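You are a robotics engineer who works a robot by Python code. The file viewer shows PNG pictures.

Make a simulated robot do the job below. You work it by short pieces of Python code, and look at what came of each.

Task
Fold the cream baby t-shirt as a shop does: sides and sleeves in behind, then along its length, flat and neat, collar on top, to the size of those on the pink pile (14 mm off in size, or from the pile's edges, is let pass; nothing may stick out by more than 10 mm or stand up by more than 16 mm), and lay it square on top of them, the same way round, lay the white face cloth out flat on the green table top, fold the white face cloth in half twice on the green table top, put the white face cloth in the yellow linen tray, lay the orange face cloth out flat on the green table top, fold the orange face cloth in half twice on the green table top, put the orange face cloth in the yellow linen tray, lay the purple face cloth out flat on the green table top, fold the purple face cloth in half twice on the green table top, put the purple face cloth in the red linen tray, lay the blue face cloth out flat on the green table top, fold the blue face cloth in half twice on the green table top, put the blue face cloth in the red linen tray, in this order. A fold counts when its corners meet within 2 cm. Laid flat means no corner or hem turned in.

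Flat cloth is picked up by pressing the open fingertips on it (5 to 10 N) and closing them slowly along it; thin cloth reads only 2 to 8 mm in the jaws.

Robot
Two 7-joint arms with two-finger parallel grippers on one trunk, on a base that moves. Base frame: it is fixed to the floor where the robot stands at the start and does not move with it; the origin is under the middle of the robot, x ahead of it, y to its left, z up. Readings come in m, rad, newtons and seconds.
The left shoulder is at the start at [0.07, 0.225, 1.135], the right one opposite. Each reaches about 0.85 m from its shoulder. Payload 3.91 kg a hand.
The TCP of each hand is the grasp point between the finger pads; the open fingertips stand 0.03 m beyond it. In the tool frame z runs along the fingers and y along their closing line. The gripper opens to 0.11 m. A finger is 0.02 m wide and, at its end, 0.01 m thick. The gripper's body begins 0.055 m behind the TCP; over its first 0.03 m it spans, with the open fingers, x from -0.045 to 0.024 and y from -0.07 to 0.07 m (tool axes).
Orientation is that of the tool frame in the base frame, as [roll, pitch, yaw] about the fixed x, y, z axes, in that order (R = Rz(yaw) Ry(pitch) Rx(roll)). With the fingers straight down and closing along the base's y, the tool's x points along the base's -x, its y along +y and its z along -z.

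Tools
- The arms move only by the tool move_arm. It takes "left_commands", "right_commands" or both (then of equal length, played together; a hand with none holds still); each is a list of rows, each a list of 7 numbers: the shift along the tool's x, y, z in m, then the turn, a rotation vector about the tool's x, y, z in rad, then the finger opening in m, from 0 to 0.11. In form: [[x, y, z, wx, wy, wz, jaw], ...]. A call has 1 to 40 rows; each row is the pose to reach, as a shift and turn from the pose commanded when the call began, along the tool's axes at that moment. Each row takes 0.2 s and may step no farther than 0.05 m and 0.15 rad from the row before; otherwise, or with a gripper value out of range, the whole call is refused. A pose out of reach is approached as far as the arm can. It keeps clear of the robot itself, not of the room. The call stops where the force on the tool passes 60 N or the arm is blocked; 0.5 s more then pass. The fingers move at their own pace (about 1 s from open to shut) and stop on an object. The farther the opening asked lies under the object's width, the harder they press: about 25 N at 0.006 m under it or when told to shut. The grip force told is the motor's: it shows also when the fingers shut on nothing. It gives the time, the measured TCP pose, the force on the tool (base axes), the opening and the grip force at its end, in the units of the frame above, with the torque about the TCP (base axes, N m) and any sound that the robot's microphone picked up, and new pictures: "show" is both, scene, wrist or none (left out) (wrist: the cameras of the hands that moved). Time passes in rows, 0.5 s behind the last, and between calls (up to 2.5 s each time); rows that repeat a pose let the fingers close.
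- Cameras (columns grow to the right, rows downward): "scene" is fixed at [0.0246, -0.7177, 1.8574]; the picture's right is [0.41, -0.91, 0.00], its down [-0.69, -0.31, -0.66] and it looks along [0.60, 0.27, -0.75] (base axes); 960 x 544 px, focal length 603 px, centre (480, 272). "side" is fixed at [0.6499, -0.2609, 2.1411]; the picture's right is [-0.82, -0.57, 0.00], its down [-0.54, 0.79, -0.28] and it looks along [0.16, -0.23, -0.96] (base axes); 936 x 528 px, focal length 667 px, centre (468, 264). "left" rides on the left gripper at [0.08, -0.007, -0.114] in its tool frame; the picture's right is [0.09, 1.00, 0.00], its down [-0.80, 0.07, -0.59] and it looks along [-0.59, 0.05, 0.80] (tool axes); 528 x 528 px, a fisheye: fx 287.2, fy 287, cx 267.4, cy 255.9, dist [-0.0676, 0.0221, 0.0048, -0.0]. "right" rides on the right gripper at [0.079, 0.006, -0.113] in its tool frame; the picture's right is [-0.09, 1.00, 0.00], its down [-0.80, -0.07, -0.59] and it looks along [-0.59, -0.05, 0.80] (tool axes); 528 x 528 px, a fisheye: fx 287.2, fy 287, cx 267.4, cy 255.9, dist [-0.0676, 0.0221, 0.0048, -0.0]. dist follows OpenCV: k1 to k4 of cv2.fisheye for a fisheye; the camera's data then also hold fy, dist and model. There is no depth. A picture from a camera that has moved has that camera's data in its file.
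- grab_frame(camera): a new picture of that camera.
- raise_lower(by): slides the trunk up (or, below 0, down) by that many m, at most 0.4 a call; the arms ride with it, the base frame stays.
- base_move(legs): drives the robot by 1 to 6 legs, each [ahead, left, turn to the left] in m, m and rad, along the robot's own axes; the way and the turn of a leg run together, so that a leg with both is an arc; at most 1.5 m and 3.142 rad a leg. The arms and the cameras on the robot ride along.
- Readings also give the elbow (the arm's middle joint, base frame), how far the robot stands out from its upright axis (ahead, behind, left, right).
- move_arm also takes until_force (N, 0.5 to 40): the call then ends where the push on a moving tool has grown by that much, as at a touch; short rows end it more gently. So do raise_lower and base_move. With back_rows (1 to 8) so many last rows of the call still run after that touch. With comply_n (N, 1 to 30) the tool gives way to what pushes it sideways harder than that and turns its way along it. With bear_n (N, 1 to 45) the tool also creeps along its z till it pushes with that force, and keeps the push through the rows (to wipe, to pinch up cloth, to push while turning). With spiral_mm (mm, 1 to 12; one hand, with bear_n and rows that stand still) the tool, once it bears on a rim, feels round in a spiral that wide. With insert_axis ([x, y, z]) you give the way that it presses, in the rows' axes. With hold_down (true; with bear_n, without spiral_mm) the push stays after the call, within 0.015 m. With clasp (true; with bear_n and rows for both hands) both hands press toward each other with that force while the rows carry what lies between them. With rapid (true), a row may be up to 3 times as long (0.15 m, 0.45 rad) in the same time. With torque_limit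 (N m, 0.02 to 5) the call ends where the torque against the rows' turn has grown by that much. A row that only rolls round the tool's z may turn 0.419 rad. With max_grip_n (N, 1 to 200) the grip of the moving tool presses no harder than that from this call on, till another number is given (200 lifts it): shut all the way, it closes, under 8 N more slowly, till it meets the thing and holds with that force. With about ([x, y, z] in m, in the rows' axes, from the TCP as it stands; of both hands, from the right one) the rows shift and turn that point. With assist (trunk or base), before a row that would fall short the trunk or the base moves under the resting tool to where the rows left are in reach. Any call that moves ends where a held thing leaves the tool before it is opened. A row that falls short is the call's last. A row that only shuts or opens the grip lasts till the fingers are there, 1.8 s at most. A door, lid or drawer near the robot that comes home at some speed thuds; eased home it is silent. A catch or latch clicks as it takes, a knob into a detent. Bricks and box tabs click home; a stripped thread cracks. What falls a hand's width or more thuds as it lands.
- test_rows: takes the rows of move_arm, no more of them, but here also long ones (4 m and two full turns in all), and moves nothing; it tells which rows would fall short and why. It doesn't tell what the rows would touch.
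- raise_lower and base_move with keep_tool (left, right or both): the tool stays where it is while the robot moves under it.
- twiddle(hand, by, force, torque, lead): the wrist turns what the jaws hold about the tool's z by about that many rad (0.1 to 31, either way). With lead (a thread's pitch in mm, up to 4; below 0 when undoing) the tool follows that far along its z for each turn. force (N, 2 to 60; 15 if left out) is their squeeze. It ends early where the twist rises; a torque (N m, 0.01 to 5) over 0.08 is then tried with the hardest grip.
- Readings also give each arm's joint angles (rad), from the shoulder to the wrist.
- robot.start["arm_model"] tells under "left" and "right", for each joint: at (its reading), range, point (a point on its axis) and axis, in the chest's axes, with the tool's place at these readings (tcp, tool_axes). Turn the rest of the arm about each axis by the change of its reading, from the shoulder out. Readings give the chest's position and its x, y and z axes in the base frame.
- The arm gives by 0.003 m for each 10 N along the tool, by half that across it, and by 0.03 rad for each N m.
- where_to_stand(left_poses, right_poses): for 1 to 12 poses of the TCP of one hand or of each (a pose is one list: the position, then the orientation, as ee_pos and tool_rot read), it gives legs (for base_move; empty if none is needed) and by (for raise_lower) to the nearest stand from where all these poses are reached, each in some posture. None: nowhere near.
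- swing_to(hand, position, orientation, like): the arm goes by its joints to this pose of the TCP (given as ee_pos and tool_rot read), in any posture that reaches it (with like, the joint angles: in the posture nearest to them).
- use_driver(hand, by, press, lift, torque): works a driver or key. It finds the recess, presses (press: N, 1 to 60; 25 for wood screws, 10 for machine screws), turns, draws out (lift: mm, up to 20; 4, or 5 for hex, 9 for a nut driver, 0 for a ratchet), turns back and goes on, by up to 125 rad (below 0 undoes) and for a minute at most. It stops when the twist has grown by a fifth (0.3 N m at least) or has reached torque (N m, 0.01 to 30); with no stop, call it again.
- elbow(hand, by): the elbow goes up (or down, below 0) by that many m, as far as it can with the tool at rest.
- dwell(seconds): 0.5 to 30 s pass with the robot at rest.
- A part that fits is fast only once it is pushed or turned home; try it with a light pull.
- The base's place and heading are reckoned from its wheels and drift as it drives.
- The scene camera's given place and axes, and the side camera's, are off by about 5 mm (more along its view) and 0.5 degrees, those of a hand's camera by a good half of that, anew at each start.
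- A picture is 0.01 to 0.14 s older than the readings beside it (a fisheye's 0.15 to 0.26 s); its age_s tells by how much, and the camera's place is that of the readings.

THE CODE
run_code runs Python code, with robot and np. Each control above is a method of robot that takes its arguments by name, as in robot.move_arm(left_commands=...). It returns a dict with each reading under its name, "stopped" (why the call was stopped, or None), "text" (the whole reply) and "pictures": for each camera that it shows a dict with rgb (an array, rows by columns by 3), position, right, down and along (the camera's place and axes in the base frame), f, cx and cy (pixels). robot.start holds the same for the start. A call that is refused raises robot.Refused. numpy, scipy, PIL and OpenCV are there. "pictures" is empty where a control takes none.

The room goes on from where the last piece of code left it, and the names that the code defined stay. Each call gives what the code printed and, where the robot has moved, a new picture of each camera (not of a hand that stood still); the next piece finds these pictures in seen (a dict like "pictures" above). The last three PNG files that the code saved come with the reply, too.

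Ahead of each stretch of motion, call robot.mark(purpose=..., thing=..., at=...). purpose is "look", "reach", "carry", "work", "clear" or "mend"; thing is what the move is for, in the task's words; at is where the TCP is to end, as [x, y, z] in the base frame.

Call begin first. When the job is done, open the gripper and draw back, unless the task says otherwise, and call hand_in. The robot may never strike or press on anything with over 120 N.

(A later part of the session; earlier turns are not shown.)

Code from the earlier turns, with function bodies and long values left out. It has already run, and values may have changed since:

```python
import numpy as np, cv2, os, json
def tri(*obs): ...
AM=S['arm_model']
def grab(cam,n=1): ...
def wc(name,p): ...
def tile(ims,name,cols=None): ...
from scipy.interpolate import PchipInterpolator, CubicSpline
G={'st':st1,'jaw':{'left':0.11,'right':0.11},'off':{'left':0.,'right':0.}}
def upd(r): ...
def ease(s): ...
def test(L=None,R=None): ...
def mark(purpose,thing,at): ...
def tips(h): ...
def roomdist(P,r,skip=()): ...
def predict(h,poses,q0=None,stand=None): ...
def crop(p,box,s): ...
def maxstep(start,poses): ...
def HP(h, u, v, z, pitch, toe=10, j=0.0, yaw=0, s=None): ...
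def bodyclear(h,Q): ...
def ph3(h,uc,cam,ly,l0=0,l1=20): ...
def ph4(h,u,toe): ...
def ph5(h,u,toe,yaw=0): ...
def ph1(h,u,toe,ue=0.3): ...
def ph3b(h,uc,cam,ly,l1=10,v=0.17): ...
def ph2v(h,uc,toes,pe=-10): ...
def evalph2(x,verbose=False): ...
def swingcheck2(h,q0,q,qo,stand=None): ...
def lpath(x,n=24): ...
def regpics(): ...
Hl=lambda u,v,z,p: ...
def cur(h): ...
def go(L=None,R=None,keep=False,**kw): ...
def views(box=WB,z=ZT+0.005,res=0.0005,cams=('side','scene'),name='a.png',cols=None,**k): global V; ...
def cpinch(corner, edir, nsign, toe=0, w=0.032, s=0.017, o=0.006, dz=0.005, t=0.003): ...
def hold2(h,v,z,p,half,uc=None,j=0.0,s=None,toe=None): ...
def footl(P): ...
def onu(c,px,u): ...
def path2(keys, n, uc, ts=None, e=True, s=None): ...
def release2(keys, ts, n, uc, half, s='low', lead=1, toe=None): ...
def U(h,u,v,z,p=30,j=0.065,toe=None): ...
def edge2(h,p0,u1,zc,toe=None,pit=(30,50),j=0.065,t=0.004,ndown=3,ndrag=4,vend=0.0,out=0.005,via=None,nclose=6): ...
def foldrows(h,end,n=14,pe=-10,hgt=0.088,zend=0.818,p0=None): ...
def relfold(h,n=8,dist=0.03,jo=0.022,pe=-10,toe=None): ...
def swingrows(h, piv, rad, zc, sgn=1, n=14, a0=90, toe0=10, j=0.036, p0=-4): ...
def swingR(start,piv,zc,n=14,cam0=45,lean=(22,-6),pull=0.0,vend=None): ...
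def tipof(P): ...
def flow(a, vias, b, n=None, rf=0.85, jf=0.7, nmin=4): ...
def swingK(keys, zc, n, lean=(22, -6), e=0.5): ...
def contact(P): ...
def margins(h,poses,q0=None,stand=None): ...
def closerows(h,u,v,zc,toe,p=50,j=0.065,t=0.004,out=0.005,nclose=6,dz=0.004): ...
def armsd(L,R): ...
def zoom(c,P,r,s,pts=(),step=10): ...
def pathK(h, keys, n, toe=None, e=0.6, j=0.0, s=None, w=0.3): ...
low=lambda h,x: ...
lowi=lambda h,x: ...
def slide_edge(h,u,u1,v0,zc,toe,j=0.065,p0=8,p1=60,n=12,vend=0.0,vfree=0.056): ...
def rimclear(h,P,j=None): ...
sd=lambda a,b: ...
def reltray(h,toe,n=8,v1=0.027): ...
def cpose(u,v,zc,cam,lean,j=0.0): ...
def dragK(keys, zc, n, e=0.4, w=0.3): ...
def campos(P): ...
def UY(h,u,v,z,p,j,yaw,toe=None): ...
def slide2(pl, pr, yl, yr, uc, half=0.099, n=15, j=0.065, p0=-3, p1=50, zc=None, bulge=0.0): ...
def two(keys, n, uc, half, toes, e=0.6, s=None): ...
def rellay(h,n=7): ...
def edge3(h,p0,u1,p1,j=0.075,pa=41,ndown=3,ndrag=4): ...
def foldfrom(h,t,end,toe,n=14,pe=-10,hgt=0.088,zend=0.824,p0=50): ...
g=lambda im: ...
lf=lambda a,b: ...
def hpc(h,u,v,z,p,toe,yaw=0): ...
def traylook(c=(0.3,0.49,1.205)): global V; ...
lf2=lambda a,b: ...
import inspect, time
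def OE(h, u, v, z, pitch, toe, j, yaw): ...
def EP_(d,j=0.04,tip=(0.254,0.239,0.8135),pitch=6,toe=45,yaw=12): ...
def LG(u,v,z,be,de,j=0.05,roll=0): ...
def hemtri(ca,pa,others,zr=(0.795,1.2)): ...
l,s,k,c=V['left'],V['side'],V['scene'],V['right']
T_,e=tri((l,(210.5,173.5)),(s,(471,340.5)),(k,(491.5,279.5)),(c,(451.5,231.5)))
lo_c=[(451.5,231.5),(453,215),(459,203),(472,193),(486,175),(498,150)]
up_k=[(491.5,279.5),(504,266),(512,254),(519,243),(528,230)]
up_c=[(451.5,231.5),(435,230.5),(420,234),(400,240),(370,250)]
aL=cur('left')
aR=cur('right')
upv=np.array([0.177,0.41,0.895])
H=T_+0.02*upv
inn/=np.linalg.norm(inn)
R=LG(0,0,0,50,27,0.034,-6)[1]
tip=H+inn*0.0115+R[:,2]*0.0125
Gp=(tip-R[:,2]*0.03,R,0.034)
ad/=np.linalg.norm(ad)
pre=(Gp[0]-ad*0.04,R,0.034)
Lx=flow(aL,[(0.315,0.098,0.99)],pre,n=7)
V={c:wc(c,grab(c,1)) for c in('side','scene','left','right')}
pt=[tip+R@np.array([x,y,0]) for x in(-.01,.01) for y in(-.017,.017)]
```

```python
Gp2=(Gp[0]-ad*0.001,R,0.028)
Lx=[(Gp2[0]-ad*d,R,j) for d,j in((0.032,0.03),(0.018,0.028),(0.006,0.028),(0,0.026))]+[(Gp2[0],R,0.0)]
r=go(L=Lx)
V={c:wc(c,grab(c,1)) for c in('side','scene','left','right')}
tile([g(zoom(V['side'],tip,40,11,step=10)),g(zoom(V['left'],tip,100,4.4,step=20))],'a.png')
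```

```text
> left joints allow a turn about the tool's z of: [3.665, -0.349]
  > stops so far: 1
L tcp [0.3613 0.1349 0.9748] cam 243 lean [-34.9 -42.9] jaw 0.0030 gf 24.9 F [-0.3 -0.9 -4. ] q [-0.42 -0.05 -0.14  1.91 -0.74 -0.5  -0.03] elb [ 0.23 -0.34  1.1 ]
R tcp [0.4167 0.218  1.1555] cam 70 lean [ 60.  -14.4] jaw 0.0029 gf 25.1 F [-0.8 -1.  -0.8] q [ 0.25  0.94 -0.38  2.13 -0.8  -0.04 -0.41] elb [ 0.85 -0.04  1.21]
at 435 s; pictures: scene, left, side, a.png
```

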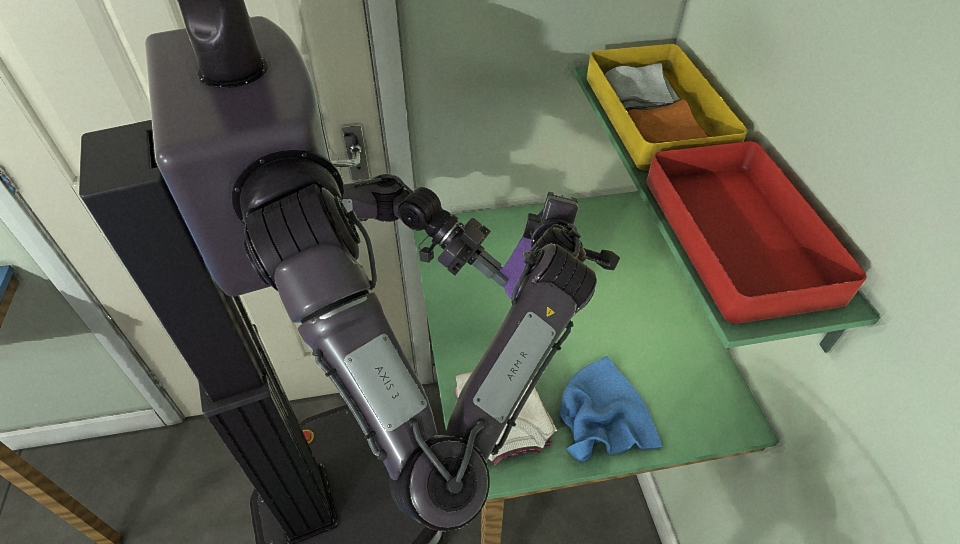

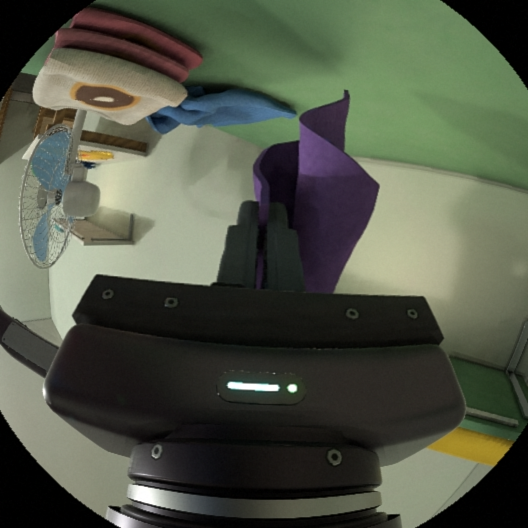

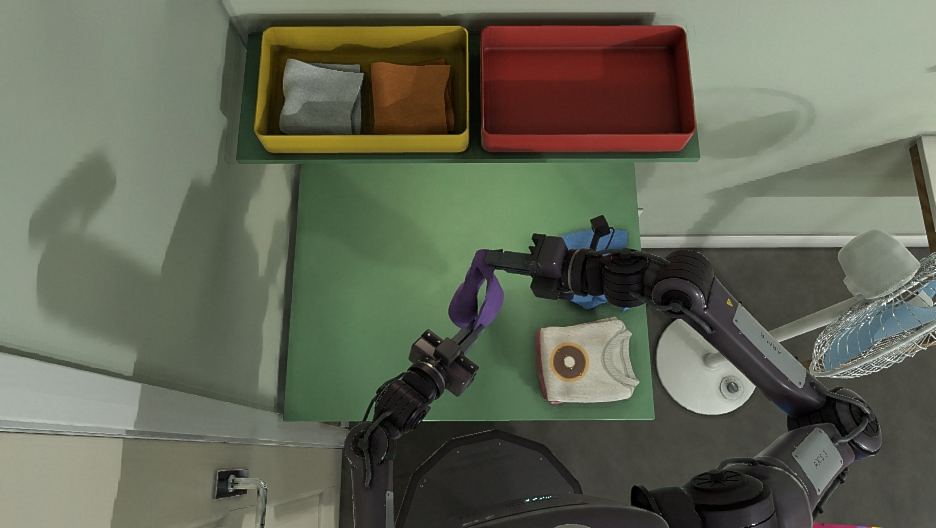

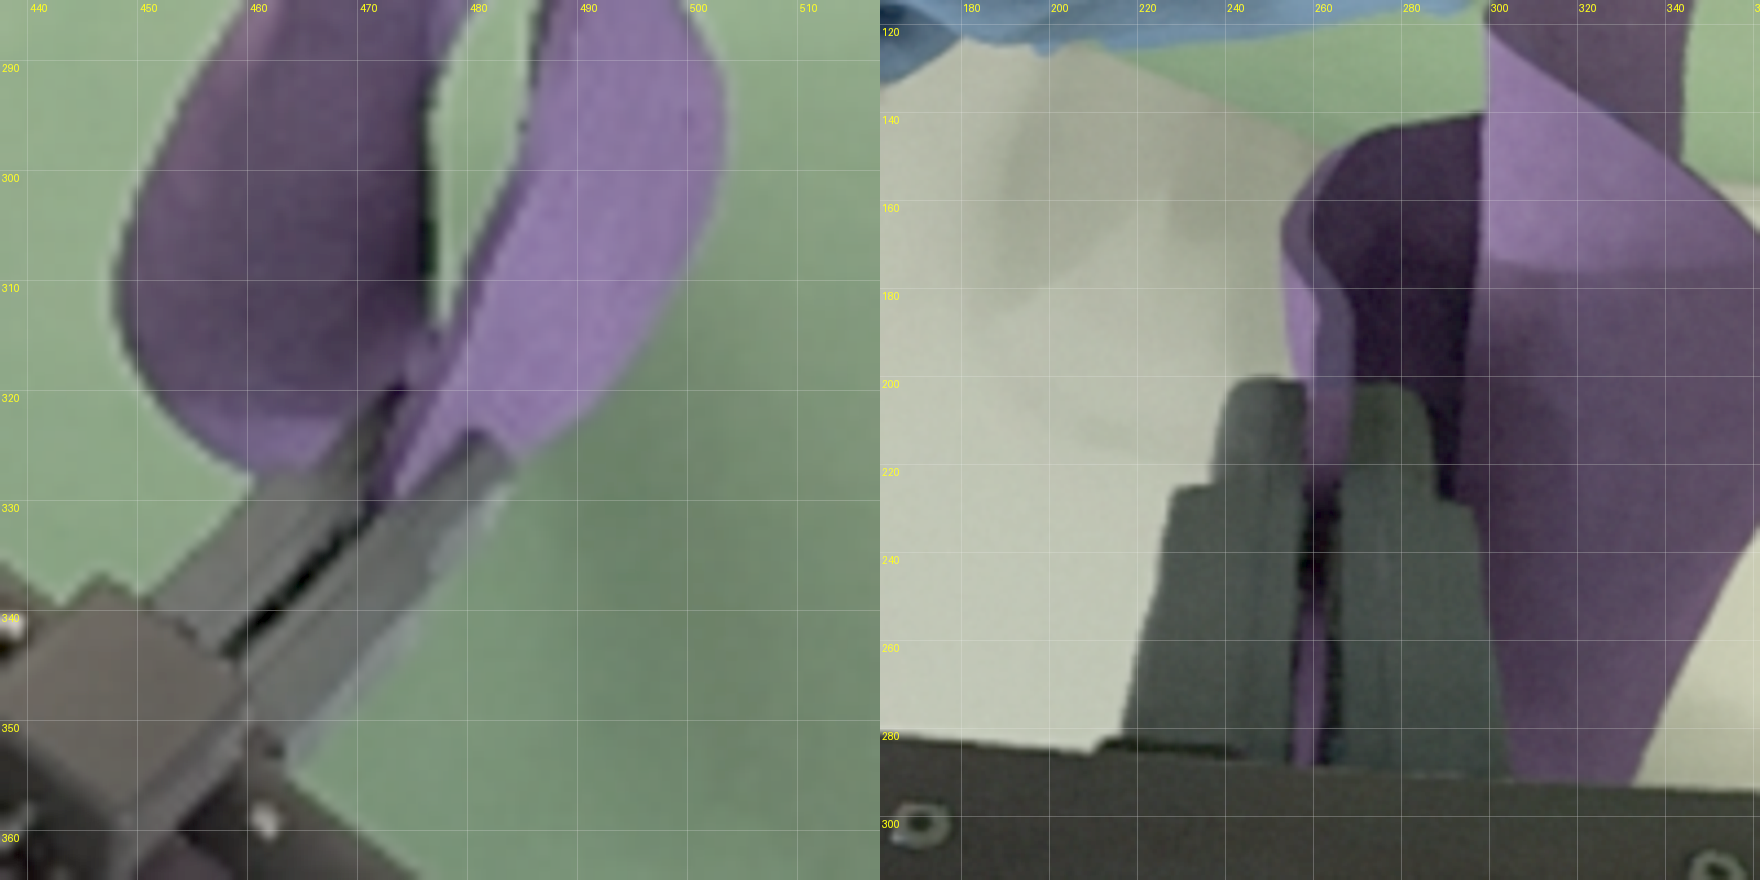

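```python
aL=cur('left');aR=cur('right');UC,HF=0.293,0.098
def lay2(toeR,dz=0.002,hf=HF):
    K=[(0.29,1.052,30),(0.298,1.028,30),(0.275,1.01,30),(0.23,0.99,30),(0.175,0.945,32),(0.11,0.88+dz/2,38),(0.065,0.836+dz,42),(0.038,0.812+dz,45)]
    return pathK('left',[(UC-hf,*k,-1) for k in K],15,e=0.5),pathK('right',[(UC+hf,*k,toeR) for k in K],15,e=0.5)
for toeR in(4,8,12,16):
    bL=HP('left',UC-HF,0.29,1.052,30,-1);bR=HP('right',UC+HF,0.29,1.052,30,toeR)
    Lx=flow(aL,[(0.285,0.2,1.01)],bL,n=18,rf=1.0);Rx=flow(aR,[(0.398,0.25,1.11)],bR,n=18,rf=1.0)
    Lx=[(p,R,0.) for p,R,j in Lx];Rx=[(p,R,0.) for p,R,j in Rx]
    LL,RL=lay2(toeR)
    print(toeR,margins('right',Rx),'|',margins('right',Rx+RL),maxstep(aR,Rx))
print(margins('left',Lx),'|',margins('left',Lx+LL),maxstep(aL,Lx))
print(np.round([np.linalg.norm(tipof(a)-tipof(b)) for a,b in zip(Lx,Rx)],3));print(armsd(Lx,Rx));print(test(Lx,Rx))
```

```text
4 mar 0.02@17 j4 body 0.058@17 err 0.000  q [ 1.24  0.49 -1.38  1.73 -1.45 -0.78  1.31] | mar 0.02@17 j4 body 0.038@32 err 0.002  q [ 0.85  0.14 -2.23  1.64 -0.66 -1.54  1.46] 0.5924976329187078
8 mar 0.02@17 j4 body 0.060@14 err 0.000  q [ 1.03  0.53 -1.13  1.76 -1.44 -0.88  1.13] | mar 0.02@17 j4 body 0.038@32 err 0.000  q [ 0.95  0.14 -2.45  1.71 -0.   -1.5   1.02] 0.5683235248413548
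12 mar 0.04@17 j4 body 0.059@16 err 0.000  q [ 0.8   0.51 -0.86  1.79 -1.42 -0.97  0.91] | mar 0.00@31 j2 body 0.040@32 err 0.001  q [ 0.78  0.16 -2.57  1.6   1.19 -1.36 -0.05] 0.544977379507432
16 mar 0.11@17 j4 body 0.059@17 err 0.000  q [ 0.64  0.49 -0.67  1.82 -1.36 -1.    0.71] | mar 0.11@17 j4 body 0.049@32 err 0.000 pile 0.044 q [ 0.6   0.33 -2.34  1.6   1.27 -1.08 -0.34] 0.5225716484714991
mar 0.03@17 j4 body 0.026@0 err 0.000 wall -0.003 handle 0.033 q [ 0.75  0.45 -0.66  1.62 -1.43 -0.99  0.3 ] | mar 0.03@17 j4 body 0.026@0 err 0.000 wall -0.077 handle 0.020 q [-0.01  0.89 -1.36  1.82  0.7  -0.55 -0.81] 0.6496338962566883
[0.191 0.186 0.18  0.173 0.167 0.161 0.158 0.156 0.156 0.159 0.163 0.168 0.173 0.179 0.185 0.19  0.194 0.196]
[0.152 0.148 0.144 0.141 0.138 0.134 0.132 0.131 0.131 0.133 0.136 0.141 0.145 0.145 0.143 0.14  0.137 0.134]
every row is in reach
at 435 s; pictures: scene, side
```

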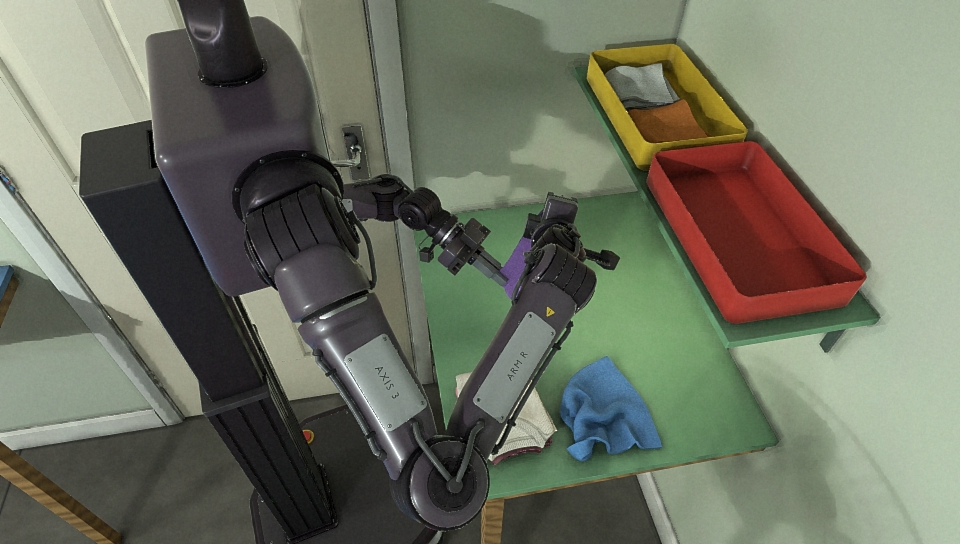

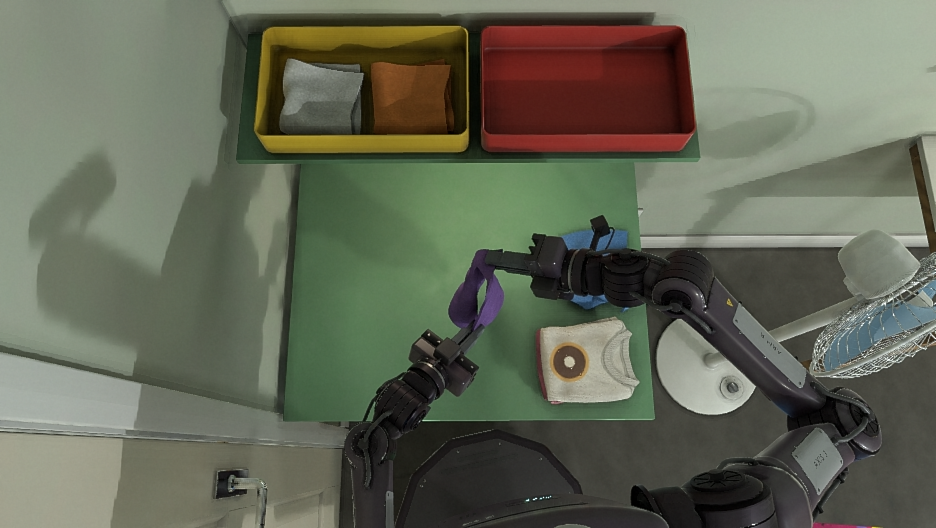

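```python
def score(h,poses,q0=None,wb=0.012,wr=0.025,wm=0.22):
    Q,P,r,e=predict(h,poses,q0);m=AM[h];mar=np.minimum(Q-m['lo'],m['hi']-Q).min();bc=bodyclear(h,Q).min();d=roomdist(P,r)
    rm=min(v.min() for k,v in d.items() if k not in('table',))
    dq=np.abs(np.diff(np.vstack([G['st'][h+'_joint angles'] if q0 is None else q0,Q]),axis=0)).sum()
    return 30*max(0,wm-mar)+200*max(0,wb-bc)+200*max(0,wr-rm)+500*e+0.1*dq
def LGpath(K,n,e=0.6,ts=None):
    K=np.array(K,float);ts=np.linspace(0,1,len(K)) if ts is None else ts;t=np.arange(1,n+1)/n;t=e*ease(t)+(1-e)*t
    return [LG(*x[:5],0.0,x[5]) for x in PchipInterpolator(ts,K)(t)]
print(np.round(LG(0.195,0.29,1.052,90,60,0,90)[1]-bL[1],2), list(roomdist(*predict('left',[aL])[1:3]).keys()))
rng=np.random.default_rng(0);tl=tipof(aL);LL,RL=lay2(10)
best=None;x0=np.array([0.28,0.19,1.0,75,35,35]);sg=np.array([0.03,0.02,0.015,12,8,20])
t_=time.time()
for it in range(260):
    x=x0 if it==0 else (best[1] if it>60 else x0)+sg*rng.normal(size=6)*(0.4 if it>60 else 1)
    Lx=LGpath([(*tl,50,27,-6),x,(0.195,0.29,1.052,90,60,89.5)],18)
    sc=score('left',Lx+LL)+5*max(0,maxstep(aL,Lx)-1)
    if best is None or sc<best[0]:best=(sc,x,Lx)
    if time.time()-t_>50:break
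print(it,best[0],np.round(best[1],3),margins('left',best[2]),'|',margins('left',best[2]+LL),maxstep(aL,best[2]));bestL=best
```

```text
[[-0.   -0.    0.02]
 [ 0.01 -0.    0.  ]
 [-0.02  0.   -0.  ]] ['wall', 'back', 'shelf', 'trays', 'handle', 'fan', 'pile']
259 0.8930823242330224 [ 0.278  0.202  0.969 81.822 17.533 53.344] mar 0.35@17 j1 body 0.016@12 err 0.000  q [ 0.24 -0.05 -0.21  1.8   0.   -1.52 -1.56] | mar 0.35@17 j1 body 0.016@12 err 0.000  q [-0.71  0.25 -0.26  1.86  0.12 -0.33 -1.5 ] 0.9445569082790162
at 435 s; pictures: none, as the robot has not moved
```

```python
Lx=LGpath([(*tl,50,27,-6),(0.282,0.2,0.995,82,18,53),(0.195,0.29,1.052,90,60,89.0)],18)
print(margins('left',Lx),'|',margins('left',Lx+LL),maxstep(aL,Lx))
tr=tipof(aR)
def HPpath(h,K,n,e=0.6):
    K=np.array(K,float);ts=np.linspace(0,1,len(K));t=np.arange(1,n+1)/n;t=e*ease(t)+(1-e)*t
    return [HP(h,*x[:5],0.0,x[5]) for x in PchipInterpolator(ts,K)(t)]
for toeR in(6,12):
    LL,RL=lay2(toeR);best=None;x0=np.array([52,14,15.]);sg=np.array([8,8,14]);t_=time.time()
    for it in range(120):
        x=x0 if it==0 else (best[1] if it>40 else x0)+sg*rng.normal(size=3)*(0.4 if it>40 else 1)
        Rx=HPpath('right',[(*tr,62,20,52),(0.395,0.255,1.11,*x),(0.391,0.29,1.052,30,toeR,0)],18)
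        sc=score('right',Rx+RL,wr=0.02)+5*max(0,maxstep(aR,Rx)-1)
        if best is None or sc<best[0]:best=(sc,x,Rx)
    print(toeR,best[0],np.round(best[1],1),margins('right',best[2]),'|',margins('right',best[2]+RL),maxstep(aR,best[2]))
    globals()['bestR%d'%toeR]=best
```

```text
mar 0.35@0 j1 body 0.004@10 err 0.000  q [ 0.24 -0.05 -0.22  1.8   0.04 -1.52 -1.58] | mar 0.35@0 j1 body 0.004@10 err 0.000  q [-0.72  0.21 -0.23  1.86  0.09 -0.33 -1.53] 0.9364269966403923
6 1.4988161815041272 [72.6  7.9 27.9] mar 0.27@6 j3 body 0.041@17 err 0.000  q [ 0.35  0.19 -0.73  1.85  0.8  -1.6  -1.44] | mar 0.22@32 j4 body 0.011@26 err 0.000  q [-0.08  0.29 -1.46  1.55  1.25 -0.68 -1.05] 0.9120548002411916
12 1.0611737795017493 [76.3 13.3 26.1] mar 0.30@6 j3 body 0.035@17 err 0.000  q [ 0.16  0.06 -0.43  1.93  0.22 -1.51 -1.19] | mar 0.30@6 j3 body 0.018@26 err 0.000  q [-0.1   0.39 -1.42  1.62  1.1  -0.6  -0.96] 0.9544857808600196
at 435 s; pictures: none, as the robot has not moved
```

```python
Lx=LGpath([(*tl,50,27,-6),(0.274,0.2,0.982,81,18,53),(0.195,0.29,1.052,90,60,89.0)],18)
Rx=HPpath('right',[(*tr,62,20,52),(0.392,0.25,1.105,74,10,27),(0.391,0.29,1.052,30,8,0)],18)
LL,RL=lay2(8)
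print(margins('left',Lx+LL),margins('right',Rx+RL),maxstep(aL,Lx),maxstep(aR,Rx),sep='\n')
dd=np.round([np.linalg.norm(tipof(a)-tipof(b)) for a,b in zip(Lx,Rx)],3);print(dd);print(armsd(Lx,Rx));print(test(Lx,Rx))
Q,_,_,_=predict('left',Lx)
if bodyclear('left',Q).min()>0.008 and dd.max()<0.198:
    mark('work','purple face cloth',Rx[-1][0])
    r=go(L=Lx,R=Rx,keep=True)
```

```text
mar 0.35@17 j1 body 0.017@10 err 0.000  q [-0.71  0.28 -0.28  1.86  0.14 -0.33 -1.47]
mar 0.28@6 j3 body 0.004@26 err 0.000  q [-0.16  0.31 -1.35  1.58  1.16 -0.59 -1.07]
0.9318504612058819
0.927550876027243
[0.194 0.192 0.19  0.187 0.185 0.182 0.18  0.178 0.178 0.177 0.177 0.177 0.179 0.181 0.185 0.189 0.193 0.196]
[0.16  0.16  0.159 0.157 0.155 0.153 0.148 0.143 0.139 0.135 0.13  0.125 0.121 0.118 0.117 0.117 0.118 0.119]
every row is in reach
  > left joints allow a turn about the tool's z of: [2.793, -2.967]
  > right joints allow a turn about the tool's z of: [4.887, -3.142]
  > stops so far: 1
L tcp [0.1941 0.2746 1.078 ] cam 181 lean [  0.  -30.4] jaw 0.0030 gf 25.6 F [-1.3 -1.3 -4. ] q [ 0.23 -0.05 -0.2   1.82 -0.04 -1.52 -1.52] elb [ 0.2  -0.15  1.09]
R tcp [0.3947 0.2754 1.0769] cam 4 lean [  8.  -29.6] jaw 0.0029 gf 25.1 F [-1.2 -1.2 -0.5] q [ 0.29  0.17 -0.66  1.89  0.7  -1.57 -1.41] elb [ 0.65 -0.04  1.1 ]
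at 440 s; pictures: scene, right, left, side
```

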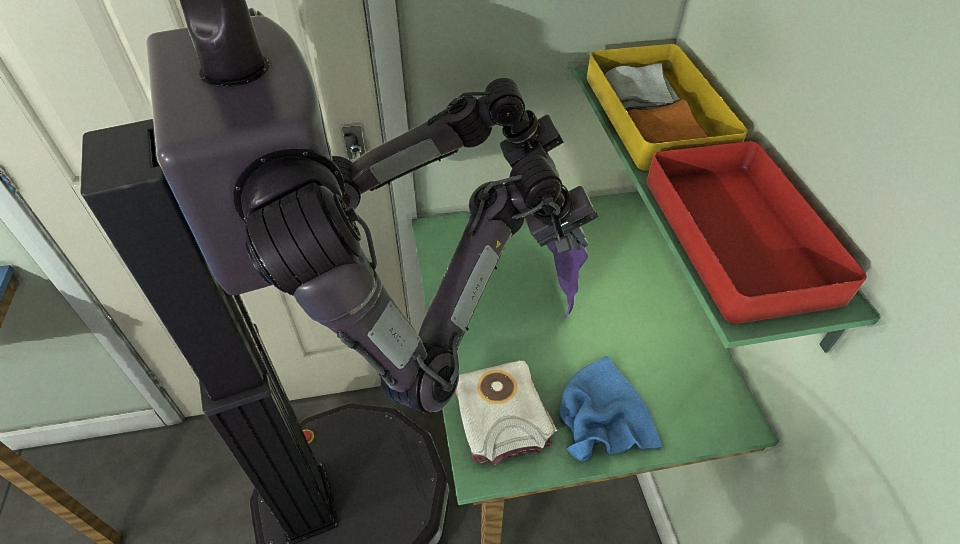

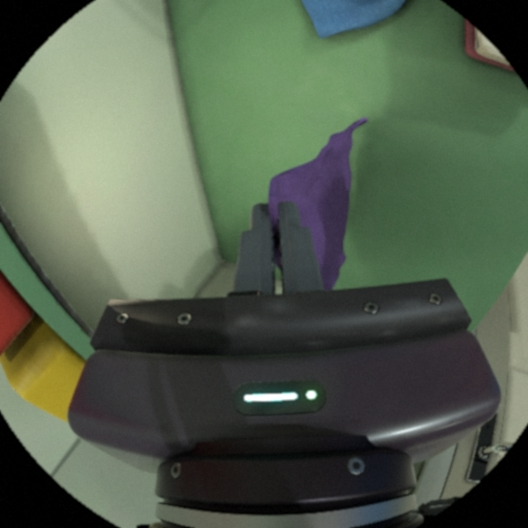

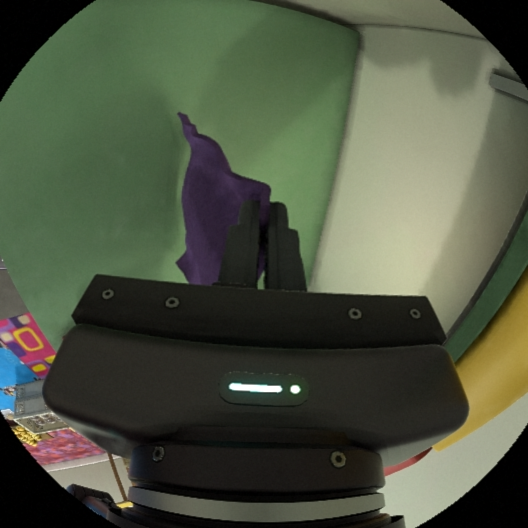

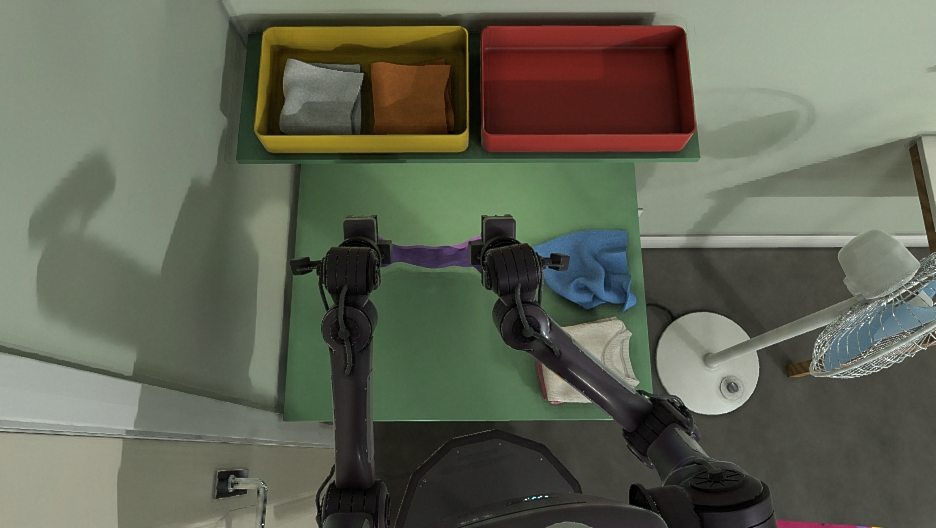

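```python
V={c:wc(c,grab(c,1)) for c in('side','scene','left','right')}
tile([g(crop(V['left'],(150,90,300,300),4)),g(crop(V['right'],(250,90,400,300),4)),g(crop(V['scene'],(530,230,610,335),8))],'a.png')
l,s,k,c=V['left'],V['side'],V['scene'],V['right']
print(tri((c,(365,120)),(k,(568,317)),(l,(177,263))));print(tri((l,(180,113)),(c,(345,257))))
for t in(8,12,16):
    LL,RL=lay2(t);print(t,margins('right',RL))
print(margins('left',LL))
```

```text
(array([0.3903, 0.2891, 0.828 ]), [np.float64(0.002470324083275878), np.float64(0.004268756687872003), np.float64(0.0025432648550825464)])
(array([0.1641, 0.2951, 0.8372]), [np.float64(0.0005877633115433147), np.float64(0.0005877633115432873)])
8 mar 0.31@14 j4 body 0.003@8 err 0.000  q [-0.18  0.31 -1.34  1.59  1.15 -0.58 -1.07]
12 mar 0.39@1 j1 body -0.014@7 err 0.000  q [-0.5   0.21 -0.92  1.67  0.82 -0.32 -1.26]
16 mar 0.25@1 j1 body -0.032@6 err 0.000 pile 0.044 q [-0.74 -0.01 -0.55  1.73  0.43 -0.17 -1.49]
mar 0.38@0 j1 body 0.029@0 err 0.000  q [-0.7   0.31 -0.32  1.86  0.17 -0.34 -1.45]
at 443 s; pictures: a.png
```

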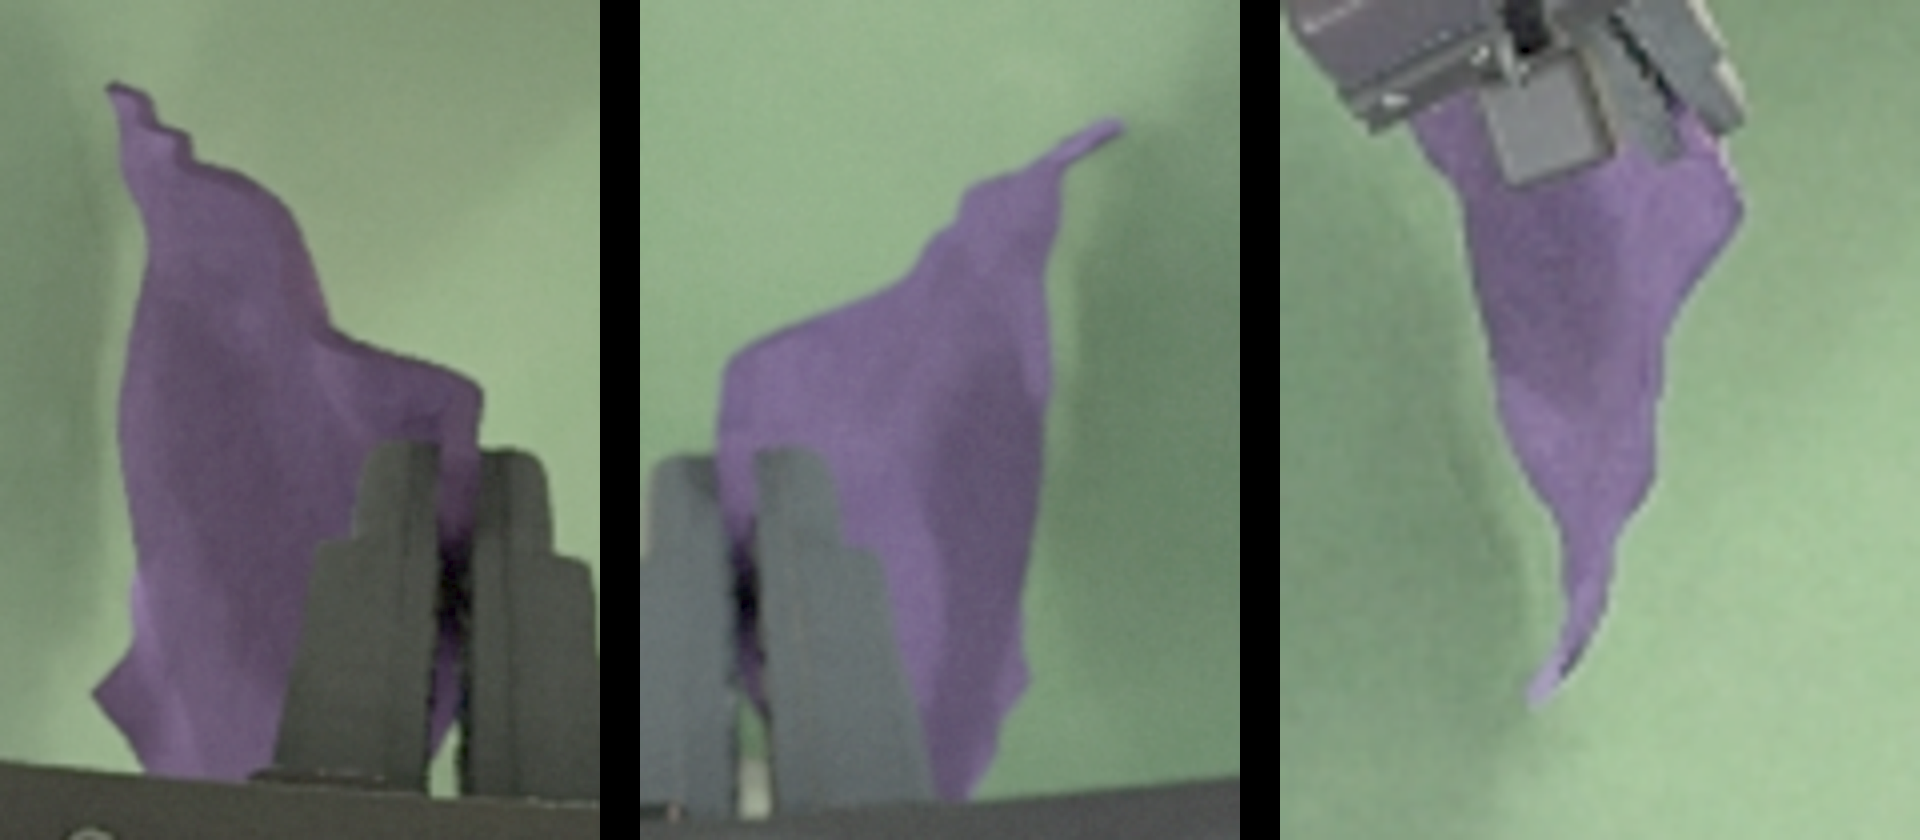

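```python
K=[(0.29,1.052,30),(0.299,1.03,30),(0.277,1.016,30),(0.23,0.996,30),(0.175,0.948,32),(0.11,0.881,38),(0.065,0.838,42),(0.038,0.814,45)]
LL=pathK('left',[(UC-HF,*k,-1) for k in K],15,e=0.5)
for tt in([8,6,5,5,6,8,8,8],[8,7,6,6,7,9,10,10],[8,8,8,8,10,12,12,12]):
    RL=pathK('right',[(UC+HF,*k,t) for k,t in zip(K,tt)],15,e=0.5);print(tt,margins('right',RL),maxstep(cur('right'),RL))
RL=pathK('right',[(UC+HF,*k,t) for k,t in zip(K,[8,7,6,6,7,9,10,10])],15,e=0.5)
print(margins('left',LL),maxstep(cur('left'),LL),test(LL,RL))
mark('work','purple face cloth',RL[-1][0])
r=go(L=LL,R=RL,keep=True)
views(box=(0.1,-0.03,0.5,0.33),res=0.0005)
```

```text
[8, 6, 5, 5, 6, 8, 8, 8] mar 0.23@14 j4 body 0.014@8 err 0.000  q [-0.03  0.34 -1.53  1.57  1.24 -0.7  -0.97] 0.6937049661716513
[8, 7, 6, 6, 7, 9, 10, 10] mar 0.32@14 j4 body 0.008@8 err 0.000  q [-0.11  0.36 -1.42  1.6   1.14 -0.61 -1.  ] 0.6936166836569617
[8, 8, 8, 8, 10, 12, 12, 12] mar 0.50@0 j5 body -0.003@8 err 0.000  q [-0.34  0.31 -1.12  1.65  0.95 -0.43 -1.13] 0.6937630965159162
mar 0.38@0 j1 body 0.029@0 err 0.000  q [-0.7   0.31 -0.32  1.86  0.17 -0.34 -1.45] 0.6935569420155316 every row is in reach
  > left joints allow a turn about the tool's z of: [2.094, -1.396]
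  > right joints allow a turn about the tool's z of: [4.014, -2.967]
  > stops so far: 1
L tcp [0.1942 0.0166 0.8345] cam 181 lean [  1.1 -45.1] jaw 0.0030 gf 25.4 F [-1.2  0.2 -4.4] q [-0.7   0.28 -0.28  1.85  0.14 -0.33 -1.47] elb [ 0.16 -0.43  1.15]
R tcp [0.3966 0.0158 0.8357] cam 7 lean [  9.7 -43.9] jaw 0.0029 gf 24.5 F [-0.8  1.5  1. ] q [-0.12  0.35 -1.41  1.61  1.15 -0.61 -1.02] elb [ 0.72 -0.16  1.09]
at 448 s; pictures: scene, right, left, side, a.png
```

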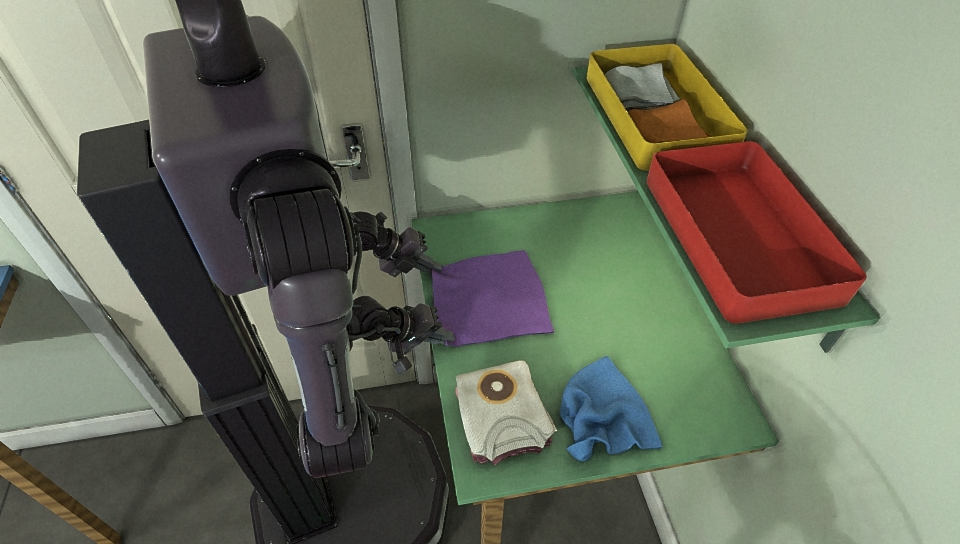

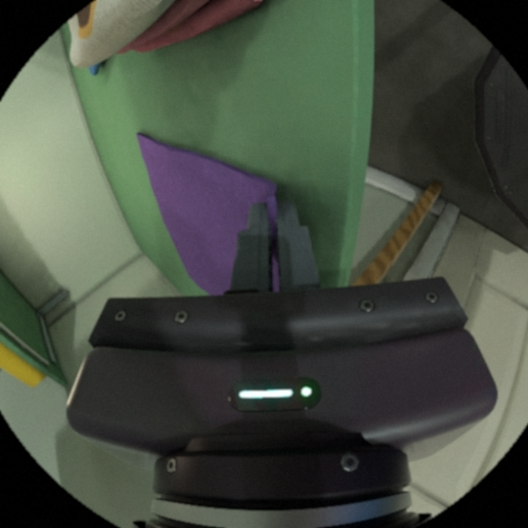

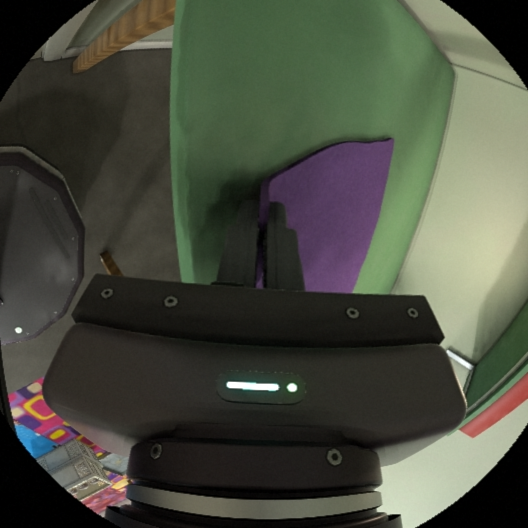

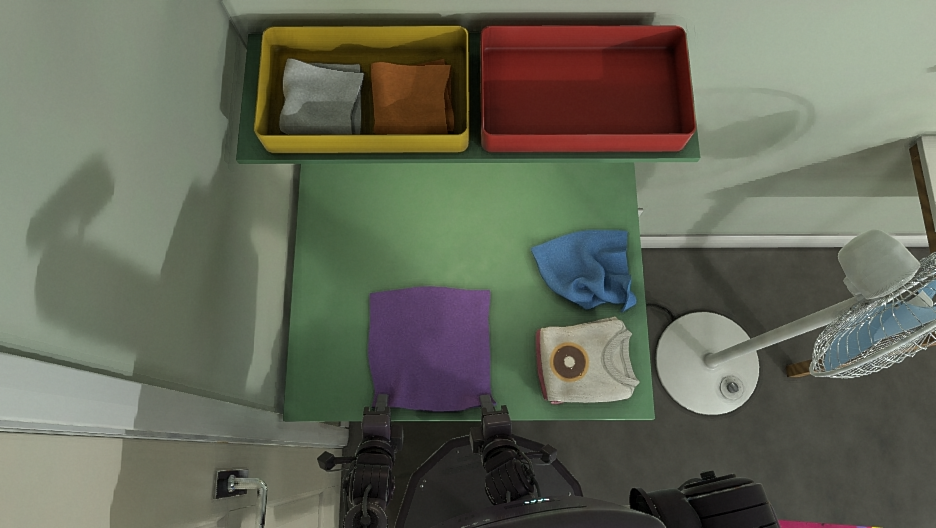

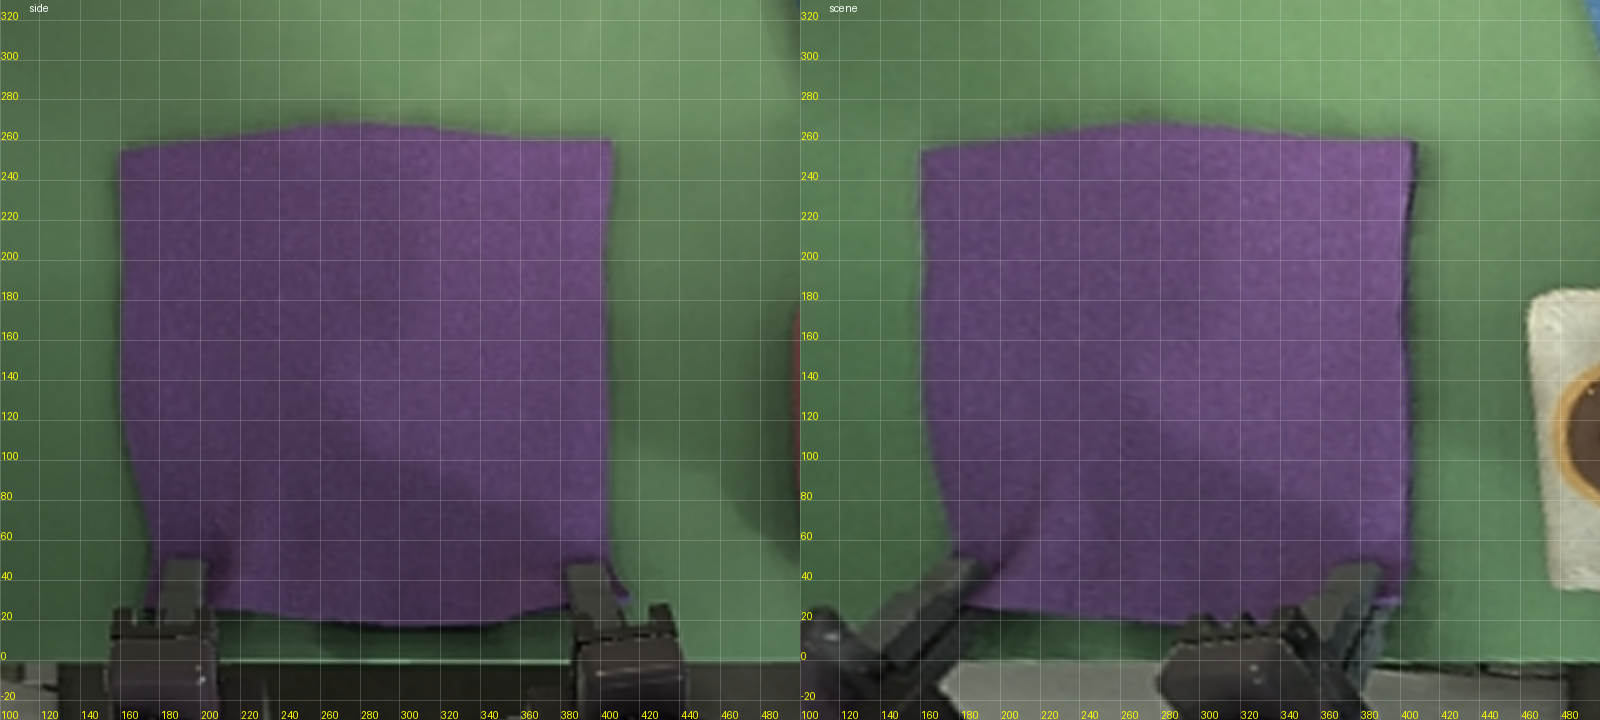

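```python
def rellay2(h,toe,du=0.0,n=8):
    tt=tips(h)[1 if h=='left' else 2];u,v,z=tt;j0=G['st'][h+'_opening']
    K=np.array([(v,z,45,j0),(v-0.005,z-0.001,45,max(j0+0.004,0.012)),(v-0.026,z-0.002,45,0.026),(-0.012,z-0.004,45,0.04),(-0.024,z-0.021,45,0.058)])
    f=PchipInterpolator([0,1.5,3.5,5,7],K)(np.arange(1,n)*7/(n-1))
    P=[HP(h,u+du,x[0],x[1],x[2],toe,x[3],0,'low') for x in f]
    P0=cur(h);first=(P0[0]+np.array([du,0,0]),P0[1],0.0)
    return [first]+[(p,R,max(0.018,P[min(i+1,n-2)][2])) for i,(p,R,j) in enumerate(P)]
Lx=rellay2('left',-1,-0.008);Rx=rellay2('right',10,-0.002)
print([np.round(low('left',x),3) for x in Lx]);print(margins('left',Lx),margins('right',Rx),sep='\n')
mark('clear','purple face cloth',Rx[-1][0])
r=go(L=Lx,R=Rx)
upd(robot.dwell(seconds=0.8))
views(box=(0.1,-0.03,0.5,0.33),res=0.0005,cams=('side','scene','left','right'),cols=2)
```

```text
[array([0.187, 0.032, 0.808]), array([0.187, 0.025, 0.803]), array([0.187, 0.02 , 0.803]), array([0.187, 0.008, 0.802]), array([ 0.187, -0.006,  0.801]), array([ 0.187, -0.021,  0.8  ]), array([ 0.187, -0.029,  0.794]), array([ 0.187, -0.03 ,  0.786])]
mar 0.32@6 j0 body 0.053@0 err 0.000  q [-0.81  0.32 -0.26  1.89  0.15 -0.26 -1.46]
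mar 0.23@6 j4 body 0.042@5 err 0.000  q [-0.18  0.32 -1.45  1.58  1.22 -0.56 -1.03]
  > left joints allow a turn about the tool's z of: [1.92, -1.745]
  > right joints allow a turn about the tool's z of: [4.189, -2.094]
  > stops so far: 1
L tcp [ 0.1873 -0.0244  0.8324] cam 181 lean [  0.8 -45.4] jaw 0.0581 gf 0.1 F [-2.9 -1.5 -2.7] q [-0.82  0.31 -0.25  1.89  0.13 -0.24 -1.46] elb [ 0.15 -0.45  1.17]
R tcp [ 0.3951 -0.0251  0.8345] cam 7 lean [ 10.1 -43.7] jaw 0.0576 gf 0.1 F [-0.5 -0.4  1.3] q [-0.18  0.33 -1.45  1.59  1.23 -0.56 -1.05] elb [ 0.72 -0.18  1.09]
at 451 s; pictures: scene, right, left, side, a.png
```

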